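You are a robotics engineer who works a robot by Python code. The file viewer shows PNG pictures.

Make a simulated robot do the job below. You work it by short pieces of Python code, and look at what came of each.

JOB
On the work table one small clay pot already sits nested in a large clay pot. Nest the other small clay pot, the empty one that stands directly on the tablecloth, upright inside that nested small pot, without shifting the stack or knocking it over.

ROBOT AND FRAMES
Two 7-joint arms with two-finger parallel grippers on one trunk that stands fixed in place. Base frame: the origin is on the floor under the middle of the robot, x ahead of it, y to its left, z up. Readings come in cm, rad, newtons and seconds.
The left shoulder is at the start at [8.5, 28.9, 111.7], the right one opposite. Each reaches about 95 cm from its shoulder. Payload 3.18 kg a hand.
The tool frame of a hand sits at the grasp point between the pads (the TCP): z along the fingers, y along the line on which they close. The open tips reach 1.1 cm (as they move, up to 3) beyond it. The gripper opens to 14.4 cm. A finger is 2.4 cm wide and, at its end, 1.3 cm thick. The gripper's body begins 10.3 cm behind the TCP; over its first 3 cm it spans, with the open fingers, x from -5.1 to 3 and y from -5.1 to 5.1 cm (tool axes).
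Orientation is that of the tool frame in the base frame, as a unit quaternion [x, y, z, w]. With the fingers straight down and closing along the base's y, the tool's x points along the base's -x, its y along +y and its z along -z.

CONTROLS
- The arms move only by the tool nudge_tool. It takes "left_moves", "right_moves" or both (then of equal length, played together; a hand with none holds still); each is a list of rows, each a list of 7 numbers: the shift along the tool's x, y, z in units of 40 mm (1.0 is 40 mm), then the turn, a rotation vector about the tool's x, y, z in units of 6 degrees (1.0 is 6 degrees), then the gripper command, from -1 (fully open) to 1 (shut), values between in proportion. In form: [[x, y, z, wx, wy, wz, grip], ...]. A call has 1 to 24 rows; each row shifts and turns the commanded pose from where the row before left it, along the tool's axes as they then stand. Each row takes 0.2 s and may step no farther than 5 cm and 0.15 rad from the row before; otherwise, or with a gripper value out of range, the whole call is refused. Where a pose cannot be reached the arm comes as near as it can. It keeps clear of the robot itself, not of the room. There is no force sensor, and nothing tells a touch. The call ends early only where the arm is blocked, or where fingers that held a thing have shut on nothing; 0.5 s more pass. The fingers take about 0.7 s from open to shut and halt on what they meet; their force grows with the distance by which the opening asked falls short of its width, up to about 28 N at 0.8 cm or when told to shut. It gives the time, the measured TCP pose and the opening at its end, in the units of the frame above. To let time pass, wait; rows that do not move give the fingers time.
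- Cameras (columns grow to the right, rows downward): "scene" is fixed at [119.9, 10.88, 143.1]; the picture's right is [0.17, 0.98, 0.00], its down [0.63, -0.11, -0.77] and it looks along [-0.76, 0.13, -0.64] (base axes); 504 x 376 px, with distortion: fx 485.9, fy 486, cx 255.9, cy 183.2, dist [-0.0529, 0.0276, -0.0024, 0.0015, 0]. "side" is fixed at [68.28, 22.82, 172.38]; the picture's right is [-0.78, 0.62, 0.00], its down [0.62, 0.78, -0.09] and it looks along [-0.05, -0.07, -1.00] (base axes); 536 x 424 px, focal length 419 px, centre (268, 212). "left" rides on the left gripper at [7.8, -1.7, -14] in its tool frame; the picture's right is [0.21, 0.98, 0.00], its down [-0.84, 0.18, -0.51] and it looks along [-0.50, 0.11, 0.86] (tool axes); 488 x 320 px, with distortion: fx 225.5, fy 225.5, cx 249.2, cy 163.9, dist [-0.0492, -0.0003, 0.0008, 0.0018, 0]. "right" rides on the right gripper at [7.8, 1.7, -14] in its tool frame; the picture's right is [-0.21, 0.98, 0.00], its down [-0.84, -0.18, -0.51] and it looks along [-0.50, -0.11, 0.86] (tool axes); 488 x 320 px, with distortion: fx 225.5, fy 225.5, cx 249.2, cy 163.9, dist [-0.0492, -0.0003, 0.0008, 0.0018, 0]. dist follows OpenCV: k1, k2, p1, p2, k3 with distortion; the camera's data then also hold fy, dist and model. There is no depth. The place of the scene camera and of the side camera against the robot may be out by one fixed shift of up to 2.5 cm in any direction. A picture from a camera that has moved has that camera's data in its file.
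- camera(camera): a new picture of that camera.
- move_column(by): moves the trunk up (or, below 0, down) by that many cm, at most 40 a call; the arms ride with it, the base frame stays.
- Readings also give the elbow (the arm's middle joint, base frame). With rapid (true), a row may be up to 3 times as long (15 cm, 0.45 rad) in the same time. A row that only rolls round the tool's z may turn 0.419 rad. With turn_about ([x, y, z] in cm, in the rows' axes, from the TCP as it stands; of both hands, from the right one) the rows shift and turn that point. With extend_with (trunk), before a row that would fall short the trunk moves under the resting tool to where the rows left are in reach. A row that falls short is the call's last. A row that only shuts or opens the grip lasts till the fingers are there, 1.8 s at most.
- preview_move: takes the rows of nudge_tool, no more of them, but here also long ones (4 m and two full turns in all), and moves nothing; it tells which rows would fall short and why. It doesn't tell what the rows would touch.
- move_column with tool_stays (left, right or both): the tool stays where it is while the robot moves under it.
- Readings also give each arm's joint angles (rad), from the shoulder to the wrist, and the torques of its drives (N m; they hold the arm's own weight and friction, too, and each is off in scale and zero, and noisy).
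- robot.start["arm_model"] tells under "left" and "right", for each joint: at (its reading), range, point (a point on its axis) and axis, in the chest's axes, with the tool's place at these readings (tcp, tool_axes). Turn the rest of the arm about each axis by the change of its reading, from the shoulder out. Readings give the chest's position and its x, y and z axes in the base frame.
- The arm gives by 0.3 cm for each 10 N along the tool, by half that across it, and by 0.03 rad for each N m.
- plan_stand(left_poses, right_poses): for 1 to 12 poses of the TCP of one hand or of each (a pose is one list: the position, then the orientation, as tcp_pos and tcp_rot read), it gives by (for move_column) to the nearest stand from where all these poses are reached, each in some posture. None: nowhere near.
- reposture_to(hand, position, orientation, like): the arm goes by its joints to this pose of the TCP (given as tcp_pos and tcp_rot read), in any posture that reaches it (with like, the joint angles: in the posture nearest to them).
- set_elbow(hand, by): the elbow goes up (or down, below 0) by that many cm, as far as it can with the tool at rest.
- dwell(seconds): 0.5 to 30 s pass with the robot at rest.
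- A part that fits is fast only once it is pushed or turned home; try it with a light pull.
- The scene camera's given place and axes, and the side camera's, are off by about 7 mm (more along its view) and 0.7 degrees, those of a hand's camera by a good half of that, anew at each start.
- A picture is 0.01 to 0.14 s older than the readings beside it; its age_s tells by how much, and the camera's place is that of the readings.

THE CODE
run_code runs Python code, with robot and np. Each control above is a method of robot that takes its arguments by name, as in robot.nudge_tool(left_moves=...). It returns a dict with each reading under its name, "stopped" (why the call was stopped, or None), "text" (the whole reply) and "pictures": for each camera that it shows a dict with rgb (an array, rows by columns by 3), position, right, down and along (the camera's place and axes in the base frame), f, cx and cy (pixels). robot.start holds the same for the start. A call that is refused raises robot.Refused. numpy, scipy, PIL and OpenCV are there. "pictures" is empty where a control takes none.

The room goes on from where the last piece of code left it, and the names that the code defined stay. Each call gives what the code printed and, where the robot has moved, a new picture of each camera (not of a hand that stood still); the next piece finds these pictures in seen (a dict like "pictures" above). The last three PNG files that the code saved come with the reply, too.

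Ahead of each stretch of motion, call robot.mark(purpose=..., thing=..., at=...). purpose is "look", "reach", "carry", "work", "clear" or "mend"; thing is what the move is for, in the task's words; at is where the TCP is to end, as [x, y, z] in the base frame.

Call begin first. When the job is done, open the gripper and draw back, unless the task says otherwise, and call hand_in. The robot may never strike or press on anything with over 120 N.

Request:
begin()

```text
The code runs in /workdir/runs/start0.
time_s: 0.0
left_tcp_pos: [45.02, 32.86, 107.32]
left_tcp_rot: [0.0, 1.0, 0.0, 0.0]
left_width: 14.39
left_joint angles: [2.313, 1.054, -1.642, 2.033, 2.859, -2.295, 1.864]
left_joint torques: [15.66, -5.24, 6.59, -3.34, -0.05, 0.15, -0.26]
left_elbow: [26.01, 58.93, 122.78]
right_tcp_pos: [49.54, -3.57, 110.88]
right_tcp_rot: [0.001, 1.0, -0.001, 0.001]
right_width: 14.35
right_joint angles: [2.327, 0.26, -1.635, 1.574, -1.684, 2.035, -2.501]
right_joint torques: [22.71, 1.88, 9.1, -3.89, 0.01, -0.03, 0.16]
right_elbow: [38.61, -35.23, 131.54]
trunk travel left (down, up): [-20.0, 16.9]
chest position: [6.57, 0.01, 112.08]
chest axes: [[0.9857, 0.0004, -0.1685], [-0.0004, 1.0, 0.0], [0.1685, 0.0001, 0.9857]]
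at 0 s; pictures: scene, right, left, side
```

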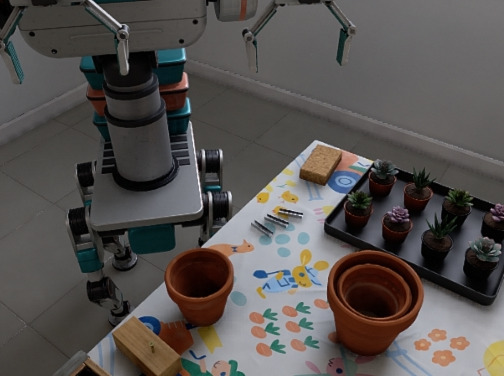

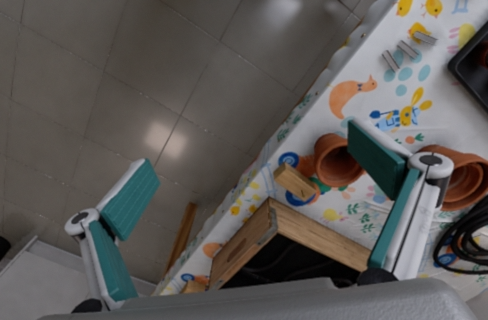

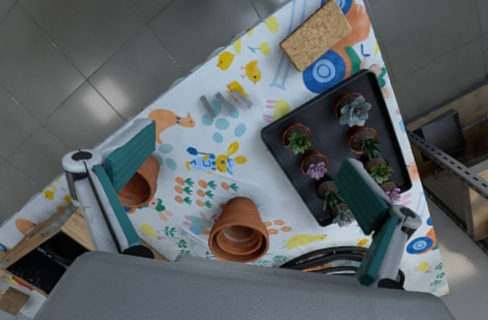

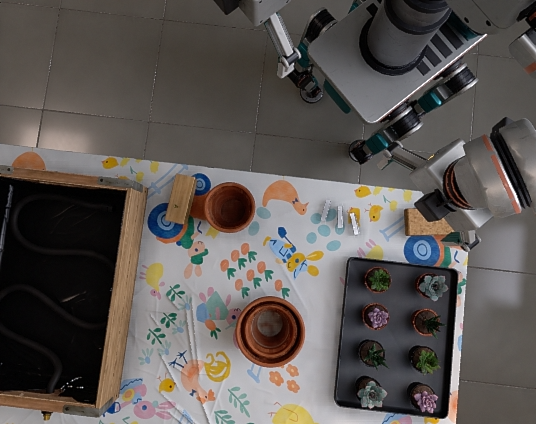

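```python
import cv2, json
from PIL import Image
S=robot.start
print(S.keys())
P=S['pictures']
for k,p in P.items():
    print(k,{a:(b if a!='rgb' else b.shape) for a,b in p.items()})
print(S['arm_model'])
def crop(p,box,sc,name):
    im=Image.fromarray(p['rgb']).crop(box); im=im.resize((im.width*sc,im.height*sc),Image.BICUBIC); im.save(name)
crop(P['scene'],(140,220,440,376),4,'a.png')
crop(P['side'],(150,160,330,380),5,'b.png')
crop(P['left'],(90,130,300,280),5,'c.png')
```

```text
dict_keys(['stopped', 'text', 'time_s', 'left_tcp_pos', 'left_tcp_rot', 'left_width', 'left_joint angles', 'left_joint torques', 'left_elbow', 'right_tcp_pos', 'right_tcp_rot', 'right_width', 'right_joint angles', 'right_joint torques', 'right_elbow', 'trunk travel left (down, up)', 'chest position', 'chest axes', 'pictures', 'arm_model'])
scene {'position': array([119.9 ,  10.88, 143.1 ]), 'right': array([0.1746, 0.9846, 0.    ]), 'down': array([ 0.6285, -0.1115, -0.7698]), 'along': array([-0.758 ,  0.1344, -0.6383]), 'f': 485.9, 'cx': 255.9, 'cy': 183.2, 'fy': 486.0, 'dist': array([-0.0529,  0.0276, -0.0024,  0.0015,  0.    ]), 'model': 'radial', 'age_s': 0.039, 'rgb': (376, 504, 3)}
right {'position': array([ 41.7 ,  -1.8 , 124.96]), 'right': array([ 2.093e-01,  9.779e-01, -2.000e-04]), 'down': array([ 0.8429, -0.1803,  0.507 ]), 'along': array([ 0.4956, -0.1063, -0.862 ]), 'f': 225.5, 'cx': 249.2, 'cy': 163.9, 'fy': 225.5, 'dist': array([-0.0492, -0.0003,  0.0008,  0.0018,  0.    ]), 'model': 'radial', 'age_s': 0.023, 'rgb': (320, 488, 3)}
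left {'position': array([ 37.29,  31.19, 121.36]), 'right': array([-2.097e-01,  9.778e-01,  2.000e-04]), 'down': array([0.8421, 0.1805, 0.5083]), 'along': array([ 0.497 ,  0.1067, -0.8612]), 'f': 225.5, 'cx': 249.2, 'cy': 163.9, 'fy': 225.5, 'dist': array([-0.0492, -0.0003,  0.0008,  0.0018,  0.    ]), 'model': 'radial', 'age_s': 0.026, 'rgb': (320, 488, 3)}
side {'position': array([ 68.28,  22.82, 172.38]), 'right': array([-0.7844,  0.6202,  0.    ]), 'down': array([ 0.6179,  0.7815, -0.0865]), 'along': array([-0.0537, -0.0679, -0.9962]), 'f': 419.2, 'cx': 268.0, 'cy': 212.0, 'age_s': 0.04, 'rgb': (424, 536, 3)}
{'left': {'at': [2.31274, 1.05488, -1.64253, 2.03348, 2.8585, -2.29546, 1.86401], 'range': [[-1.15192, 2.96706], [-0.40143, 2.56563], [-2.56563, 2.56563], [0.03491, 2.51327], [-2.86234, 2.86234], [-2.86234, 2.86234], [-3.00197, 3.00197]], 'point': [[2.0, 21.56, 0.0], [2.0, 28.86, 0.0], [5.97, 38.36, 3.64], [17.39, 58.98, 13.8], [24.24, 51.82, 19.01], [34.6, 32.89, 26.52], [35.54, 32.89, 21.1]], 'axis': [[0.0, -1.0, 0.0], [-0.6757, 0.0, 0.7372], [-0.3637, -0.8698, -0.3334], [0.628, 0.0354, -0.7774], [-0.4534, 0.8286, -0.3285], [-0.9019, 0.2498, 0.3524], [-0.1695, 0.0, 0.9855]], 'slides': [False, False, False, False, False, False, False], 'tcp': [38.86, 32.89, 1.78], 'tool_axes': [[-0.9855, -0.0005, -0.1695], [-0.0004, 1.0, -0.0001], [0.1695, 0.0, -0.9855]]}, 'right': {'at': [2.32617, 0.26005, -1.63537, 1.57499, -1.68442, 2.03558, -2.50175], 'range': [[-1.15192, 2.96706], [-0.40143, 2.56563], [-2.56563, 2.56563], [0.03491, 2.51327], [-2.86234, 2.86234], [-2.86234, 2.86234], [-3.00197, 3.00197]], 'point': [[2.0, -21.56, 0.0], [2.0, -28.86, 0.0], [9.69, -31.67, 7.23], [28.33, -35.2, 24.52], [32.99, -25.61, 27.95], [38.2, -3.55, 30.83], [39.12, -3.55, 25.41]], 'axis':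 [[0.0, -1.0, 0.0], [0.6855, 0.0, -0.7281], [0.7036, -0.2571, 0.6625], [-0.672, 0.0623, 0.7379], [0.2281, 0.9654, 0.1262], [-0.4261, 0.6945, -0.5797], [0.1678, 0.0002, -0.9858]], 'slides': [False, False, False, False, False, False, False], 'tcp': [42.41, -3.55, 6.09], 'tool_axes': [[-0.9858, -0.0005, -0.1678], [-0.0005, 1.0, 0.0001], [0.1678, 0.0002, -0.9858]]}}
at 0 s; pictures: a.png, b.png, c.png
```

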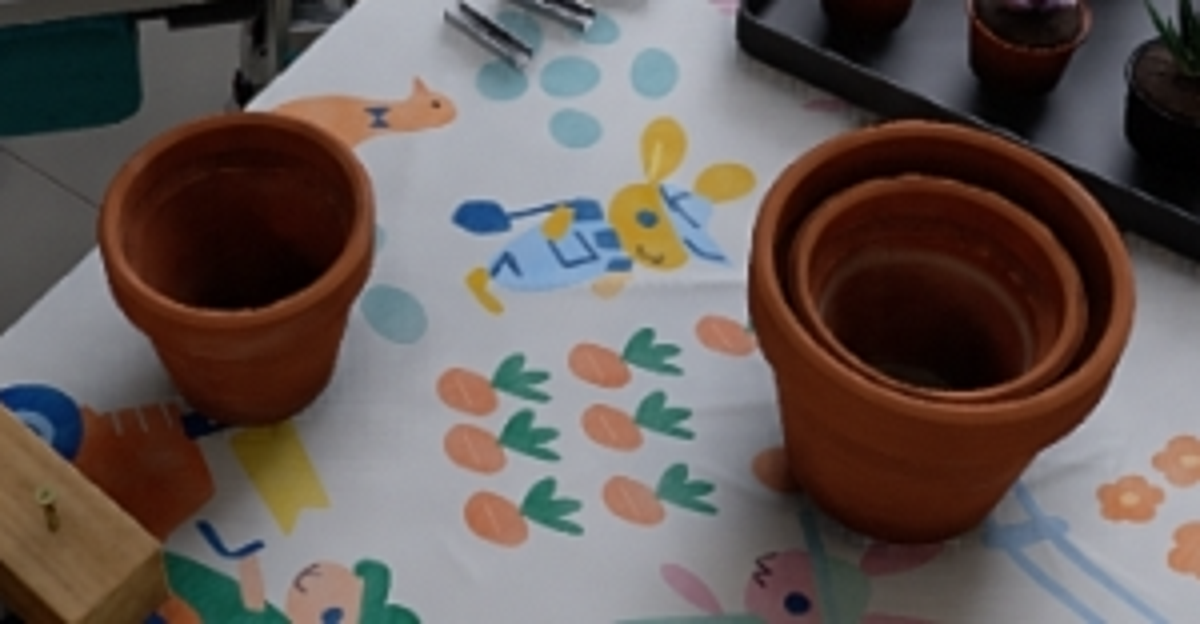

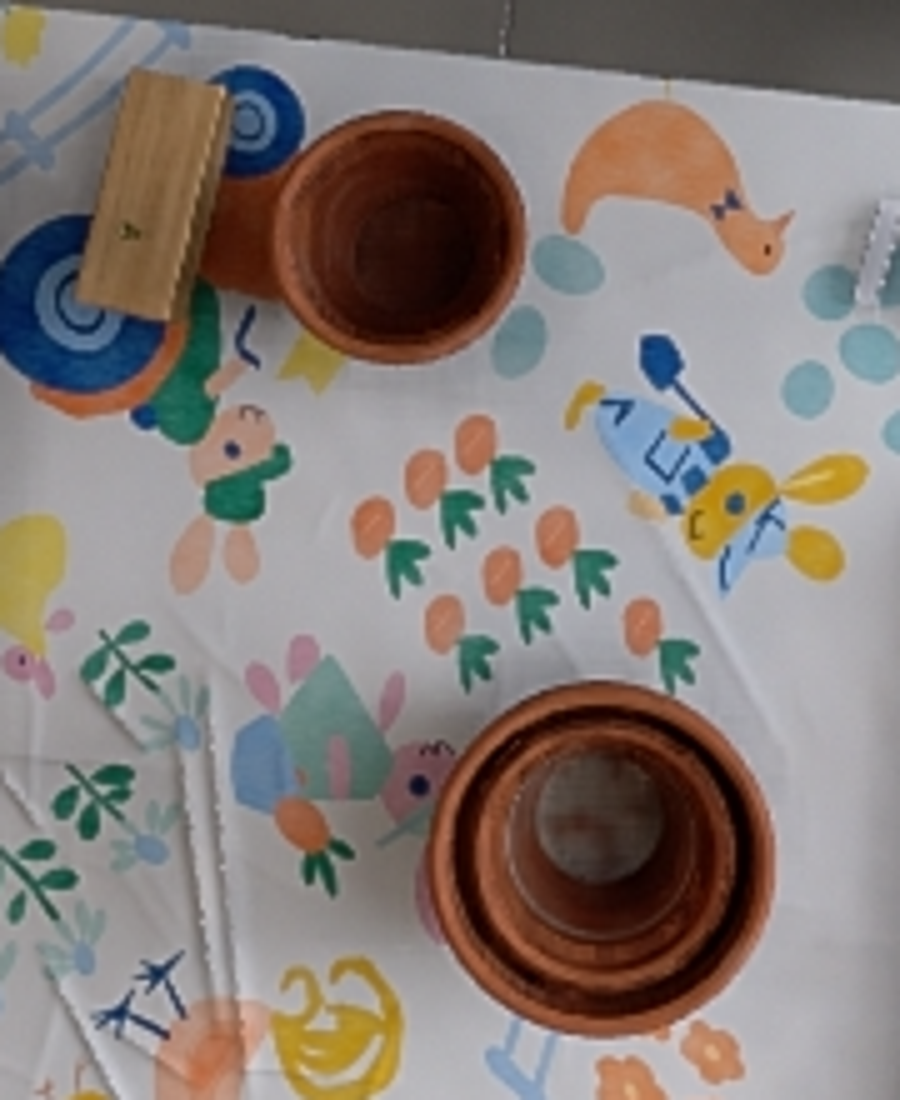

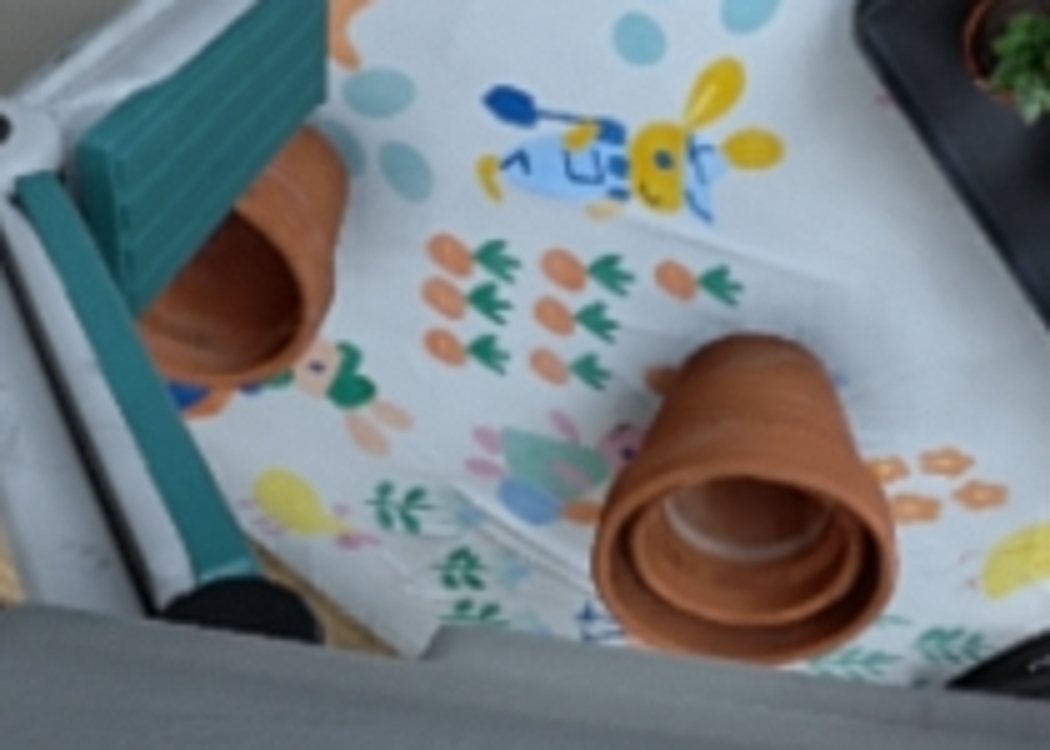

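```python
crop(P['right'],(260,20,488,240),5,'a.png')
crop(P['side'],(240,160,480,300),5,'b.png')
crop(P['left'],(130,20,370,180),5,'c.png')
```

```text
at 0 s; pictures: a.png, b.png, c.png
```

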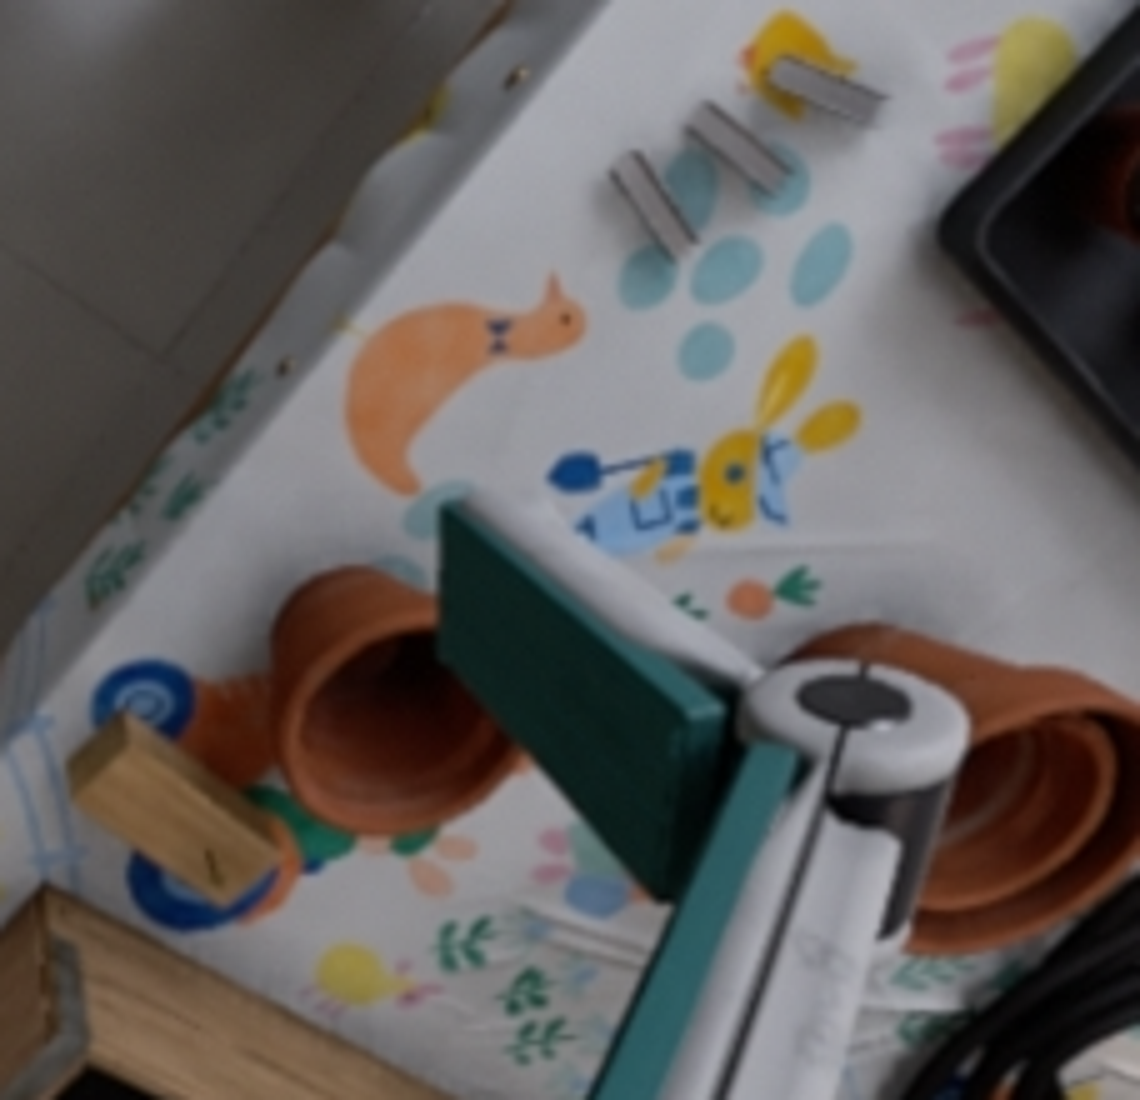

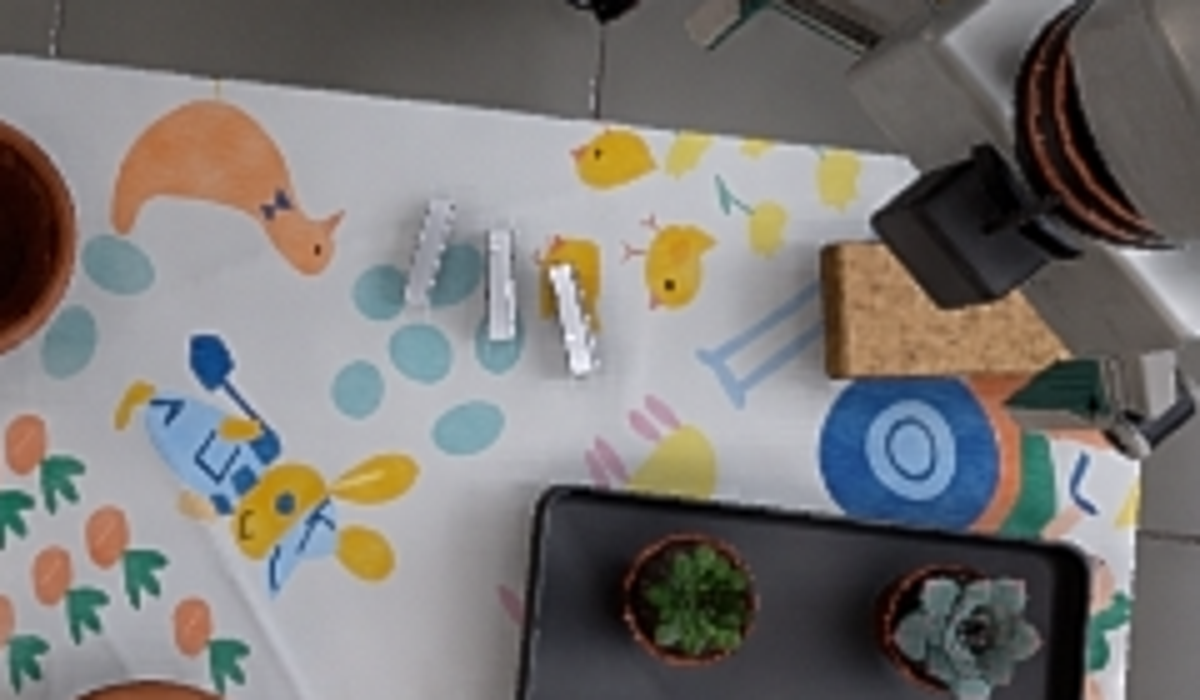

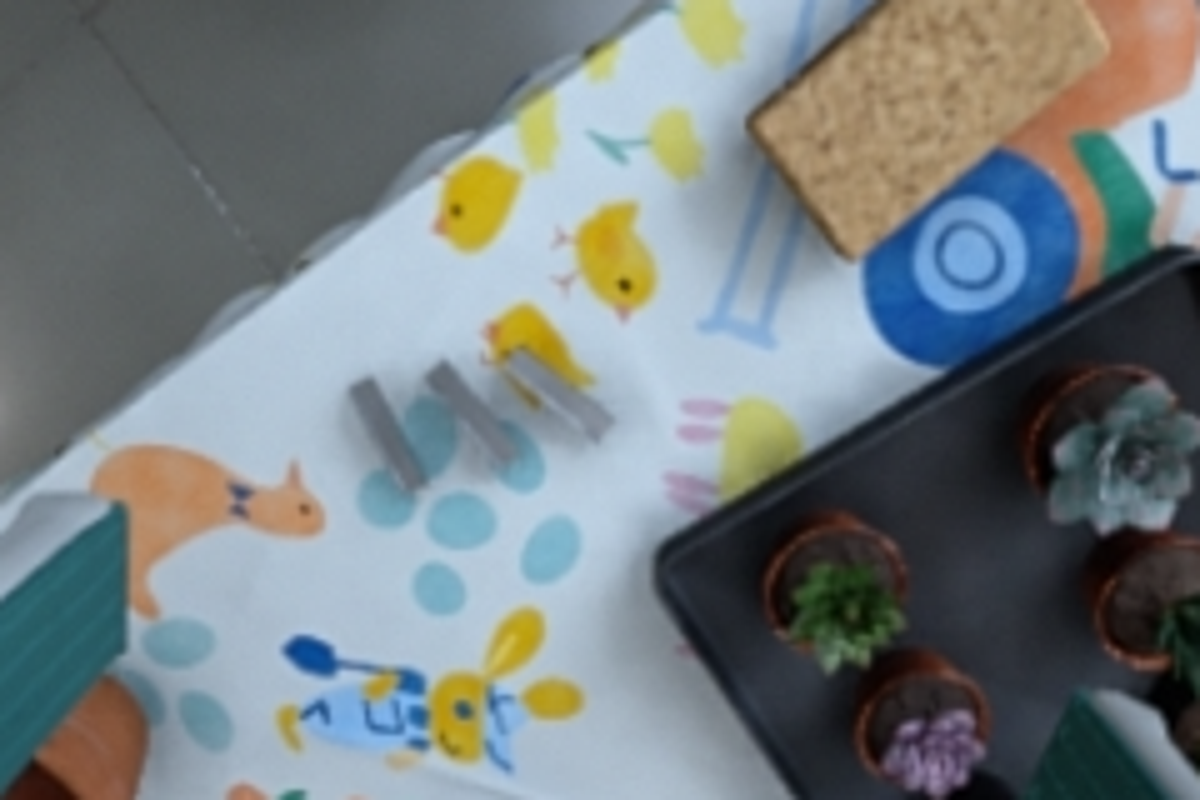

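```python
crop(P['scene'],(200,130,504,376),4,'a.png')
crop(P['scene'],(0,0,400,150),3,'b.png')
crop(P['side'],(200,0,536,280),4,'c.png')
```

```text
at 0 s; pictures: a.png, b.png, c.png
```

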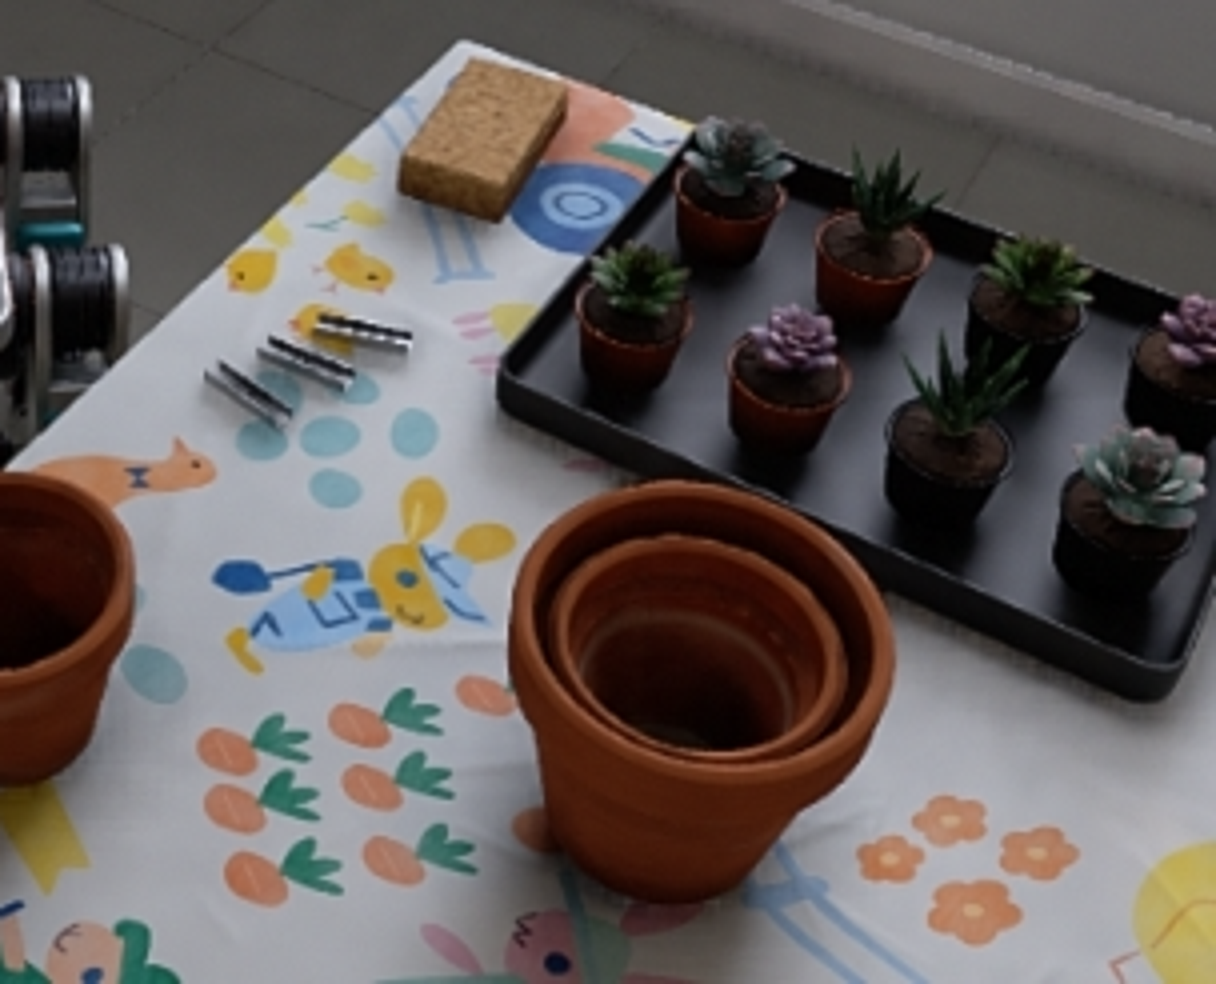

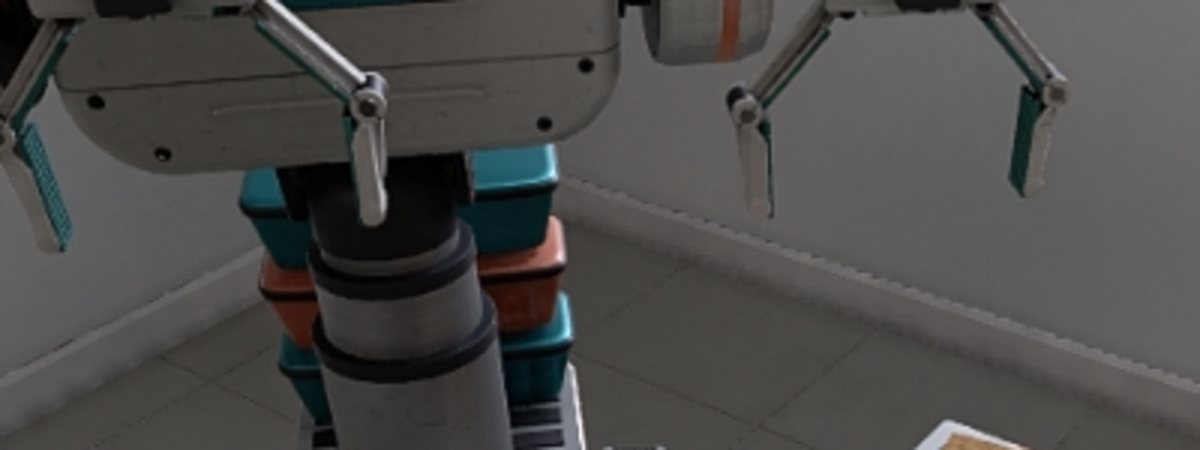

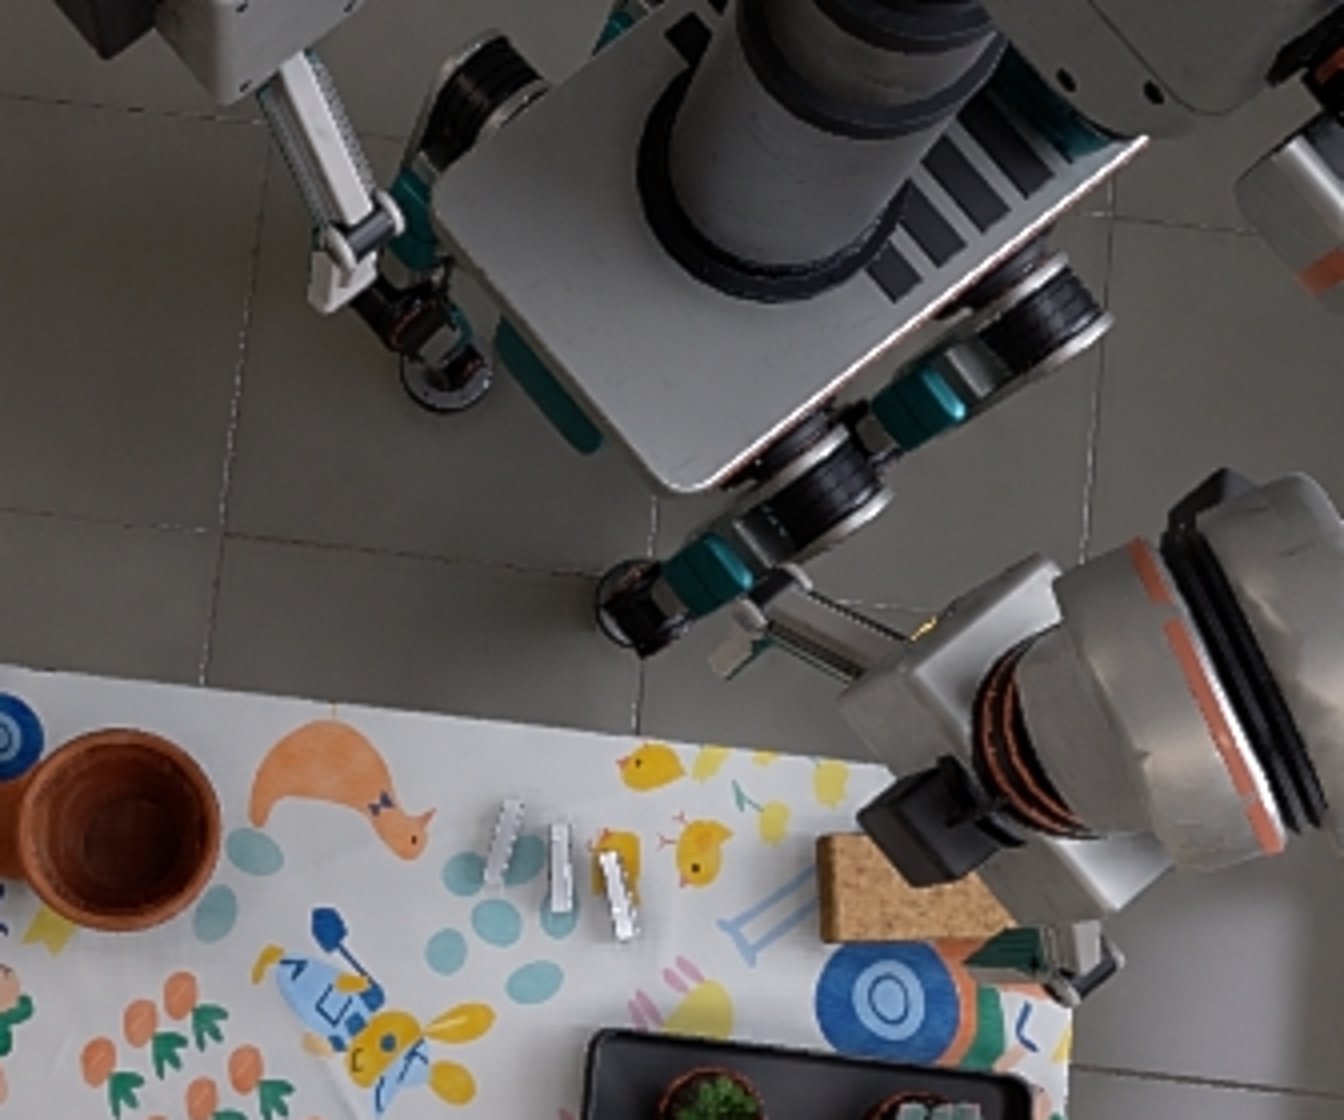

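```python
from scipy.spatial.transform import Rotation as R
from scipy.optimize import least_squares
def cam(p):
    M=np.array([p['right'],p['down'],p['along']],float)
    U,_,Vt=np.linalg.svd(M); M=U@Vt
    return dict(c=np.array(p['position'],float),M=M,K=np.array([[p['f'],0,p['cx']],[0,p.get('fy',p['f']),p['cy']],[0,0,1.]]),d=np.array(p.get('dist',np.zeros(5)),float))
def adj(C,x):
    D=dict(C); D['c']=C['c']+x[:3]; D['M']=C['M']@R.from_rotvec(x[3:6]).as_matrix().T; return D
def proj(C,X):
    X=np.atleast_2d(X).astype(float); Y=(X-C['c'])@C['M'].T
    x=Y[:,0]/Y[:,2]; y=Y[:,1]/Y[:,2]; k1,k2,p1,p2,k3=C['d']; r2=x*x+y*y
    q=1+k1*r2+k2*r2**2+k3*r2**3
    xd=x*q+2*p1*x*y+p2*(r2+2*x*x); yd=y*q+p1*(r2+2*y*y)+2*p2*x*y
    return np.c_[C['K'][0,0]*xd+C['K'][0,2],C['K'][1,1]*yd+C['K'][1,2]]
def ray(C,uv):
    uv=np.atleast_2d(uv).astype(float)
    n=cv2.undistortPoints(uv.reshape(-1,1,2),C['K'],C['d']).reshape(-1,2)
    d=np.c_[n,np.ones(len(n))]@C['M']; return d/np.linalg.norm(d,axis=1)[:,None]
def onz(C,uv,z):
    d=ray(C,uv); return C['c']+d*((z-C['c'][2])/d[:,2])[:,None]
def tri(obs):
    A=np.zeros((3,3)); b=np.zeros(3)
    for C,uv in obs:
        d=ray(C,uv)[0]; Q=np.eye(3)-np.outer(d,d); A+=Q; b+=Q@C['c']
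    return np.linalg.solve(A,b)
C0={k:cam(p) for k,p in P.items()}
def T(o,s): return lambda u,v:(o[0]+u/s,o[1]+v/s)
sc=T((200,130),4); sd=T((240,160),5); sd2=T((150,160),5); lf=T((130,20),5); lf2=T((90,130),5); rt=T((260,20),5)
F=[dict(scene=sc(197,464),side=sd(318,250),left=lf(305,510),right=rt(565,319)),
dict(scene=sc(406,579),side=sd(285,503),left=lf(464,710),right=rt(736,472)),
dict(scene=sc(335,488),side=sd(357,389),left=lf(439,588),right=rt(706,351)),
dict(scene=sc(414,433),side=sd(468,427),left=lf(551,548),right=rt(821,265)),
dict(scene=sc(330,436),side=sd(421,353),left=lf(461,520),right=rt(727,269)),
dict(scene=sc(238,274),side=sd(598,154),left=lf(457,211)),
dict(scene=sc(373,277),side=sd(669,286),left=lf(625,286)),
dict(scene=sc(579,205),side=sd(910,451),left=lf(970,256)),
dict(scene=sc(485,695),side=sd(193,626),left=lf2(677,280),right=rt(750,599)),
dict(scene=sc(227,751),side=sd2(476,443),left=lf2(450,255)),
dict(scene=sc(234,808),side=sd2(425,479),left=lf2(444,298)),
dict(scene=sc(255,878),side=sd2(373,526),left=lf2(446,348)),
dict(scene=sc(359,724),side=sd2(557,536),left=lf2(564,270)),
dict(scene=sc(372,787),side=sd2(502,575),left=lf2(556,316)),
dict(scene=sc(393,860),side=sd2(444,623),left=lf2(550,366)),
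dict(scene=sc(241,576),side=sd(211,361),left=lf(310,655),right=rt(575,471)),
dict(side=sd2(247,121),right=rt(143,704)),
dict(scene=sc(557,964),side=sd2(420,785)),
dict(scene=sc(950,820),side=sd2(710,1052),left=lf2(946,462)),
dict(scene=sc(974,911),side=sd2(630,1088),left=lf2(915,508)),
dict(scene=sc(1039,853),left=lf2(980,494)),
dict(scene=sc(92,976),side=sd2(232,450),left=lf2(317,367)),
]
for f in F:
    print(np.round(tri([(C0[k],v) for k,v in f.items()]),1), np.round(tri([(C0[k],f[k]) for k in ('left','right')]),1) if 'left' in f and 'right' in f else '', np.round(tri([(C0[k],f[k]) for k in ('scene','side')]),1) if 'scene' in f and 'side' in f else '')
names=['scene','side','left','right']
def res(x):
    Cs={k:adj(C0[k],x[6*i:6*i+6]) for i,k in enumerate(names)}
    z=x[24]; sh=x[25:28]; pts=x[28:].reshape(-1,2); r=[]
    for f,p in zip(F,pts):
        for k,v in f.items(): r+=list((proj(Cs[k],[*p,z])[0]-v)/0.35)
    for i,k in enumerate(names):
        if i<2: r+=list((x[6*i:6*i+3]-sh)/0.6)+list(x[6*i+3:6*i+6]/np.radians(0.5))
        else: r+=list(x[6*i:6*i+3]/0.25)+list(x[6*i+3:6*i+6]/np.radians(0.3))
    r+=list(sh/1.2)
    return np.array(r)
X0=np.array([tri([(C0[k],v) for k,v in f.items()]) for f in F])
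x0=np.r_[np.zeros(24),X0[:,2].mean(),0,0,0,X0[:,:2].ravel()]
s=least_squares(res,x0); x=s.x
print(s.cost,len(s.fun),x[24],x[25:28])
for i,k in enumerate(names): print(k,np.round(x[6*i:6*i+3],2),np.round(np.degrees(x[6*i+3:6*i+6]),2))
C1={k:adj(C0[k],x[6*i:6*i+6]) for i,k in enumerate(names)}; ZT=x[24]
print(np.sqrt(np.diag(np.linalg.inv(s.jac.T@s.jac)))[24:32])
```

```text
[56.4 21.6 74.7] [56.4 22.4 75. ] [56.1 20.9 73.7]
[65.  29.9 74.7] [64.9 30.7 75.1] [64.7 29.2 73.6]
[59.  27.9 74.7] [58.9 28.6 75.1] [58.7 27.2 73.7]
[56.1 32.4 74.7] [55.9 33.2 75.2] [55.7 31.8 73.6]
[55.6 28.4 74.7] [55.4 29.1 75.2] [55.3 27.7 73.6]
[43.  26.  73.8]  [42.8 25.5 73.7]
[44.4 33.  73.9]  [44.1 32.5 73.6]
[40.4 45.9 74.1]  [40.1 45.5 73.5]
[71.8 31.6 74.7] [71.9 32.4 74.8] [71.6 31.  73.7]
[72.8 19.9 74.2]  [72.5 19.5 73.7]
[75.6 19.7 74.3]  [75.4 19.3 73.9]
[78.9 20.  74.3]  [78.6 19.5 73.8]
[72.4 25.7 74.3]  [72.2 25.2 73.8]
[75.6 25.5 74.2]  [75.3 25.1 73.8]
[79.  25.6 74.2]  [78.8 25.1 73.8]
[63.6 22.5 74.6] [63.5 23.2 74.9] [63.3 21.8 73.7]
[71.4  1.6 75.8]  
[84.2 30.3 73.6]  [84.2 30.3 73.6]
[81.2 48.4 74.3]  [81.2 48.  73.8]
[85.2 47.5 74.3]  [85.1 47.  73.6]
[83.4 51.4 74.3]  
[81.9 13.1 74.2]  [81.7 12.6 73.7]
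17.116252065900948 167 74.98591694640072 [-0.06185578  0.89080956  0.65816054]
scene [0.06 1.02 0.66] [ 0.17  0.18 -0.19]
side [-0.2   0.98  0.82] [ 0.12 -0.21 -0.18]
left [-0.08 -0.09  0.17] [ 0.   -0.07 -0.21]
right [ 0.09  0.05 -0.2 ] [-0.22 -0.1   0.2 ]
[0.52128276 0.70148102 0.54755411 0.54226513 0.26828398 0.23252534
 0.32208852 0.26558619]
at 0 s; pictures: none, as the robot has not moved
```

```python
def zoom(p,box,sc,gamma=0.7):
    im=Image.fromarray(p['rgb']).crop(box); im=im.resize((im.width*sc,im.height*sc),Image.BICUBIC)
    return (255*(np.array(im)/255.)**gamma).astype(np.uint8)
Image.fromarray(zoom(P['scene'],(155,238,245,334),10)).save('a.png')
Image.fromarray(zoom(P['scene'],(318,242,434,364),9)).save('b.png')
Image.fromarray(np.hstack([zoom(P['side'],(190,167,270,247),9),zoom(P['side'],(230,291,310,371),9)])).save('c.png')
```

```text
at 0 s; pictures: a.png, b.png, c.png
```

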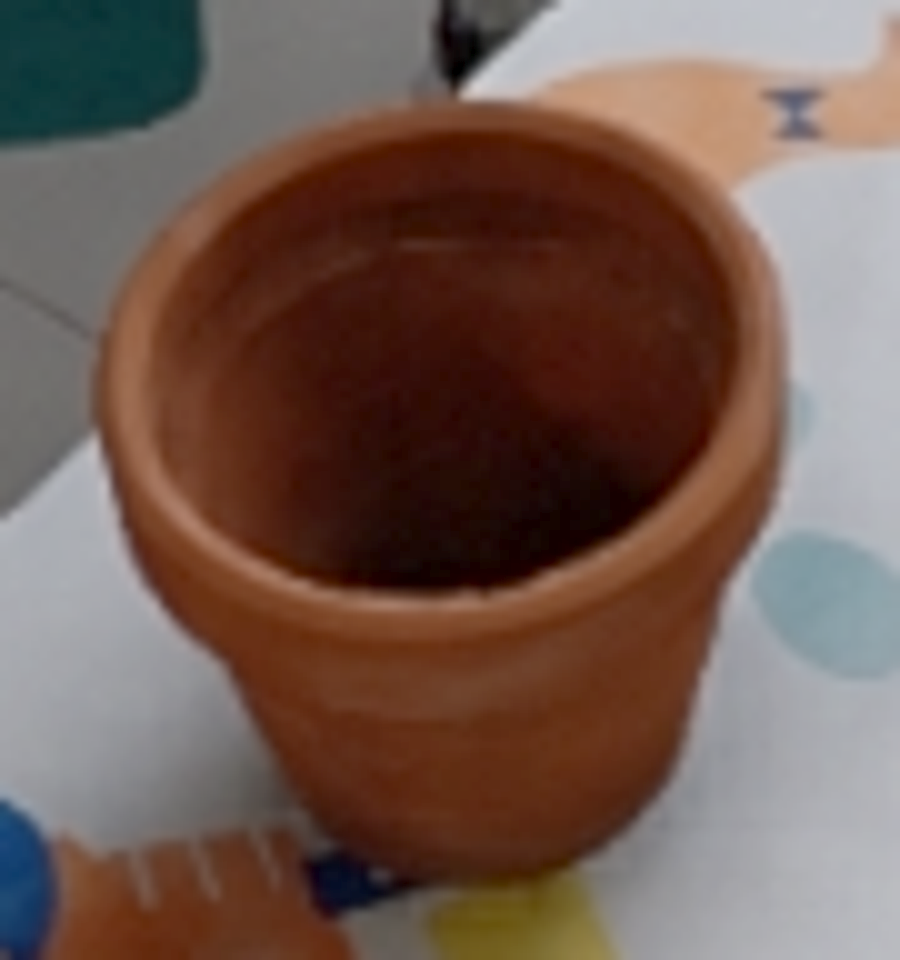

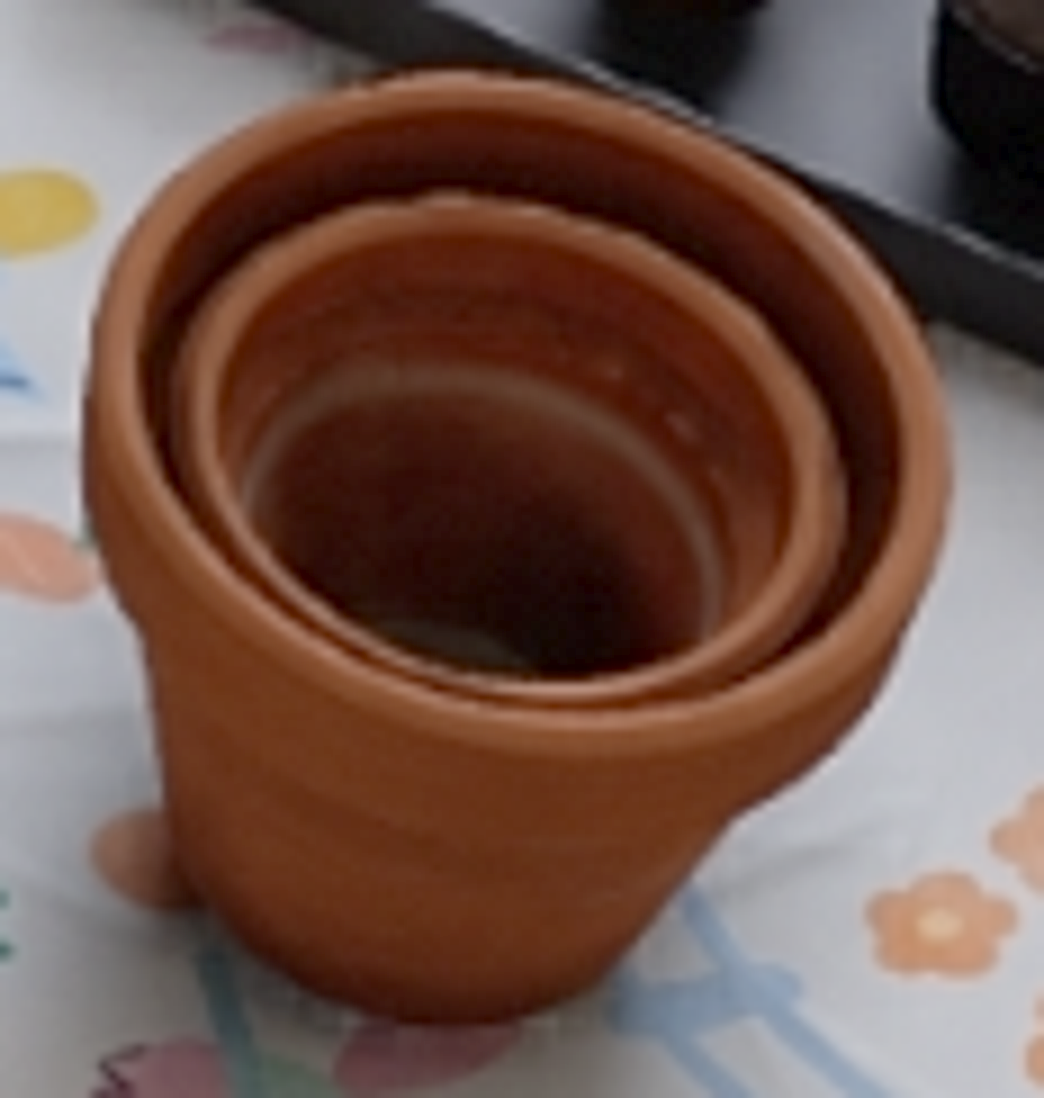

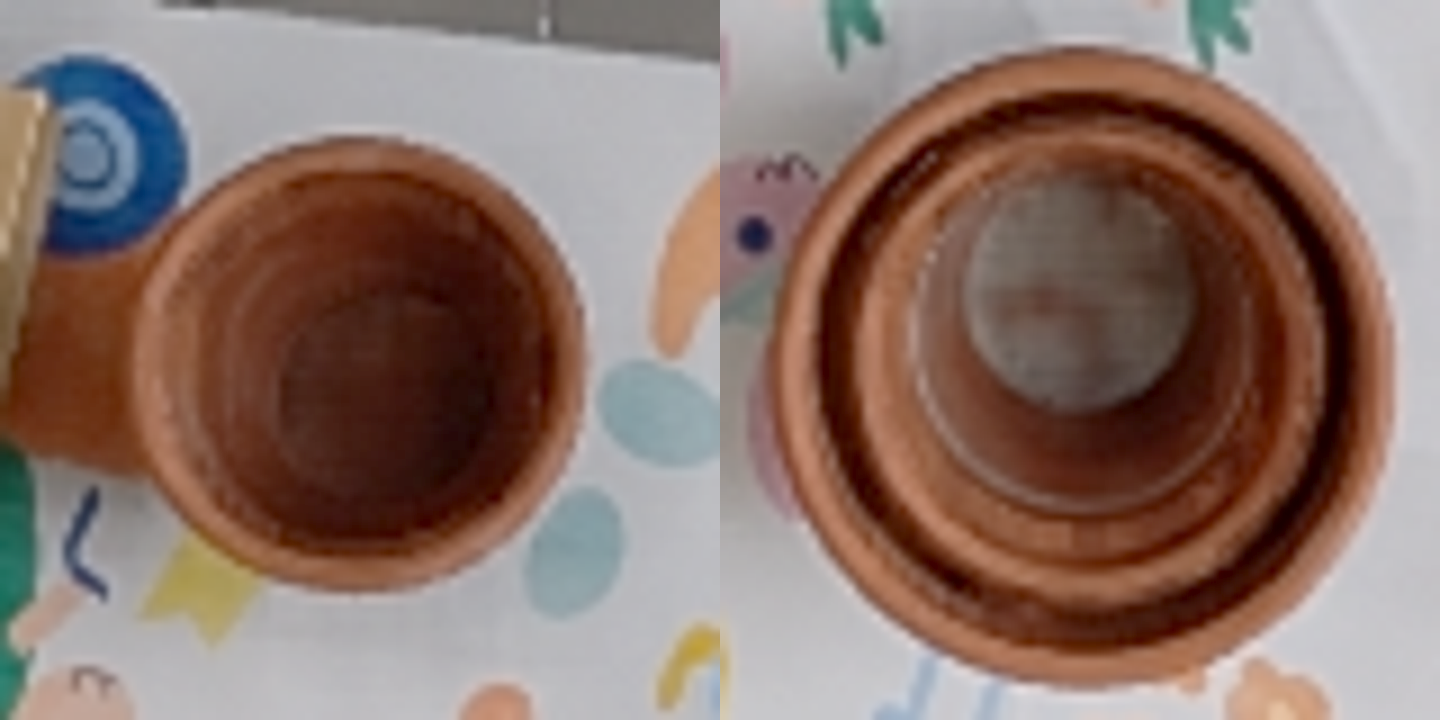

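```python
a=T((155,238),10); b=T((318,242),9); c1=T((190,167),9); c2=T((150,291),9)
def fitc(obs,x0,Cs=C1,zfix=None):
    def r(x):
        o=[]
        for k,pts in obs.items():
            z=x[2] if zfix is None else zfix
            X=onz(Cs[k],np.array(pts),z); o+=list(np.hypot(X[:,0]-x[0],X[:,1]-x[1])-x[3])
        return np.array(o)
    s=least_squares(r,x0); return np.round(s.x,2), round(float(np.std(s.fun)),3)
A_out=dict(scene=[a(*p) for p in [(98,380),(125,290),(200,200),(320,125),(460,100),(600,122),(700,180),(765,260),(787,350)]],
 side=[c1(*p) for p in [(360,135),(587,365),(360,592),(133,365),(520,203),(520,525),(200,525),(200,205)]])
A_in=dict(scene=[a(*p) for p in [(153,390),(185,285),(300,172),(460,132),(600,157),(700,240),(738,340),(700,455),(600,545),(420,592),(280,565),(185,480)]],
 side=[c1(*p) for p in [(360,170),(555,365),(360,557),(168,365)]])
print('A out',fitc(A_out,[72,10,85,5]));print('A in',fitc(A_in,[72,10,85,5]))
L_out=dict(scene=[b(*p) for p in [(88,380),(120,250),(220,140),(340,88),(470,68),(620,95),(760,165),(880,280),(950,440)]],
 side=[c2(*p) for p in [(1085,46),(1397,368),(1085,690),(773,368),(1305,142),(1305,593),(865,593),(865,142)]],
 left=[lf2(*p) for p in [(592,560),(620,618),(690,655),(760,662),(840,640),(897,560)]])
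L_in=dict(scene=[b(*p) for p in [(138,370),(170,250),(300,145),(470,110),(640,145),(800,260),(900,450),(860,600),(740,685),(580,712),(400,680),(230,570)]],
 side=[c2(*p) for p in [(1085,92),(1355,368),(1085,648),(818,368)]])
print('L out',fitc(L_out,[80,35,88,7]));print('L in',fitc(L_in,[80,35,88,6]))
N_out=dict(scene=[b(*p) for p in [(175,400),(215,300),(320,218),(460,192),(620,225),(760,320),(845,480)]],
 side=[c2(*p) for p in [(1085,122),(1328,362),(1090,607),(852,362)]],
 left=[lf2(*p) for p in [(628,540),(660,595),(745,625),(830,598),(866,540)]])
N_in=dict(scene=[b(*p) for p in [(218,420),(250,320),(340,255),(460,235),(600,260),(730,350),(792,480),(760,600),(670,662),(560,680),(420,658),(280,565)]],
 side=[c2(*p) for p in [(1085,160),(1290,362),(1090,568),(890,362)]])
print('N out',fitc(N_out,[80,35,88,5]));print('N in',fitc(N_in,[80,35,88,5]))
print('A base',fitc(dict(scene=[a(*p) for p in [(320,825),(400,872),(490,882),(580,860),(660,795)]]),[72,10,75,3],zfix=ZT+.2))
print('L base',fitc(dict(scene=[b(*p) for p in [(200,905),(290,980),(400,1020),(500,1020),(600,980)]],left=[lf2(*p) for p in [(690,362),(720,340),(755,333),(795,343),(825,372)]]),[80,35,75,4],zfix=ZT+.2))
```

```text
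A out (array([69.31, 12.13, 84.26,  5.39]), 0.036)
A in (array([69.29, 12.17, 84.26,  4.61]), 0.05)
L out (array([78.37, 37.43, 86.83,  6.99]), 0.101)
L in (array([78.43, 37.45, 86.78,  6.15]), 0.078)
N out (array([78.48, 37.5 , 85.6 ,  5.44]), 0.091)
N in (array([78.43, 37.53, 85.37,  4.65]), 0.087)
A base (array([69.41, 12.19, 75.05,  3.54]), 0.012)
L base (array([78.64, 37.41, 75.  ,  4.38]), 0.113)
at 0 s; pictures: none, as the robot has not moved
```

```python
q=[0,1,0,0]
poses=[[69.3,12.15,92]+q,[69.3,12.15,85.6]+q,[70,14,100.5]+q,[78.45,37.5,100.5]+q,[78.45,37.5,89]+q]
print(robot.plan_stand(left_poses=poses))
poses2=[[p[0]+2]+p[1:] for p in poses]
print(robot.plan_stand(left_poses=poses2))
poses2=[[p[0]+4]+p[1:] for p in poses]
print(robot.plan_stand(left_poses=poses2))
def rows_from(p0,R0,pts,Rs,gs):
    rows=[]; p=np.array(p0,float); Rc=R0
    for pt,Rn,g in zip(pts,Rs,gs):
        d=Rc.inv().apply(np.array(pt)-p)/4.0; w=np.degrees((Rc.inv()*Rn).as_rotvec())/6
        rows.append([*map(float,d),*map(float,w),float(g)]); p=np.array(pt,float); Rc=Rn
    return rows
RD=R.from_quat(q)
r=robot.preview_move(left_moves=rows_from(S['left_tcp_pos'],RD,[p[:3] for p in poses],[RD]*5,[-1]*5)); print(r['text'])
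print(tri([(C1['scene'],T((140,220),4)(44,497)),(C1['side'],sd2(127,231))]))
```

```text
{'stopped': None, 'text': 'by: None', 'by': None, 'pictures': {}}
{'stopped': None, 'text': 'by: None', 'by': None, 'pictures': {}}
{'stopped': None, 'text': 'by: None', 'by': None, 'pictures': {}}
left hand would fall short: row 4, 5 (row 4: the arm is stretched; short by 4.1 cm and 0.0 rad; the last pose is in reach with the trunk moved by -15.0 cm; with extend_with the robot looks for a place from which the rows are in reach)
[78.65402784  3.9614948  80.95599184]
at 0 s; pictures: scene, side
```

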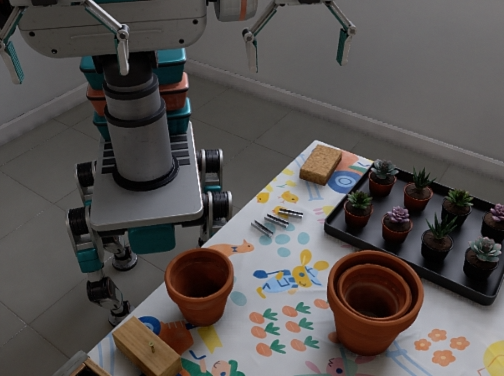

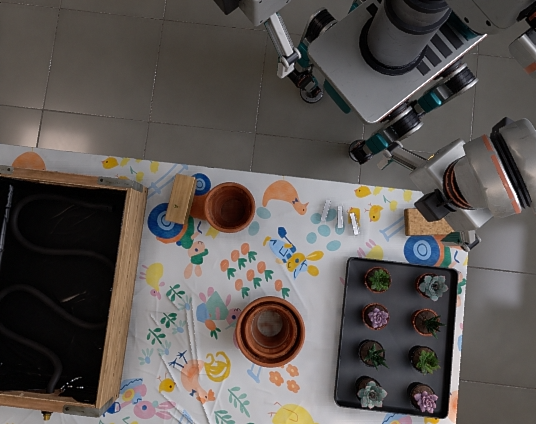

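```python
def ori(tilt,yaw=0): return R.from_euler('z',yaw,degrees=True)*R.from_euler('y',-tilt,degrees=True)*RD
print(ori(10).apply([0,0,1]))
for t in (0,3,5,8,10,12,15,20,25):
    qq=list(ori(t).as_quat())
    out=[robot.plan_stand(left_poses=[p[:3]+qq])['by'] for p in poses]
    print(t,out,robot.plan_stand(left_poses=[p[:3]+qq for p in poses])['by'])
for t in (10,12,15,20):
    r=robot.preview_move(left_moves=rows_from(S['left_tcp_pos'],RD,[p[:3] for p in poses],[ori(t)]*5,[-1]*5)); print(t,r['text'])
```

```text
[ 0.17364818  0.         -0.98480775]
0 [-20.0, -20.0, -10.0, None, -20.0] None
3 [-20.0, -10.0, -10.0, None, -20.0] None
5 [-20.0, -10.0, -10.0, -10.0, -20.0] -10.0
8 [-10.0, -10.0, -10.0, -10.0, -20.0] -10.0
10 [-10.0, -10.0, -10.0, -10.0, -20.0] -10.0
12 [-10.0, -10.0, -10.0, -10.0, -20.0] -10.0
15 [-10.0, -10.0, -10.0, -10.0, -20.0] -10.0
20 [0.0, 0.0, 0.0, -10.0, -10.0] -10.0
25 [0.0, 0.0, 0.0, -10.0, -10.0] -10.0
10 every row is in reach
12 every row is in reach
15 every row is in reach
20 every row is in reach
at 0 s; pictures: scene, side
```

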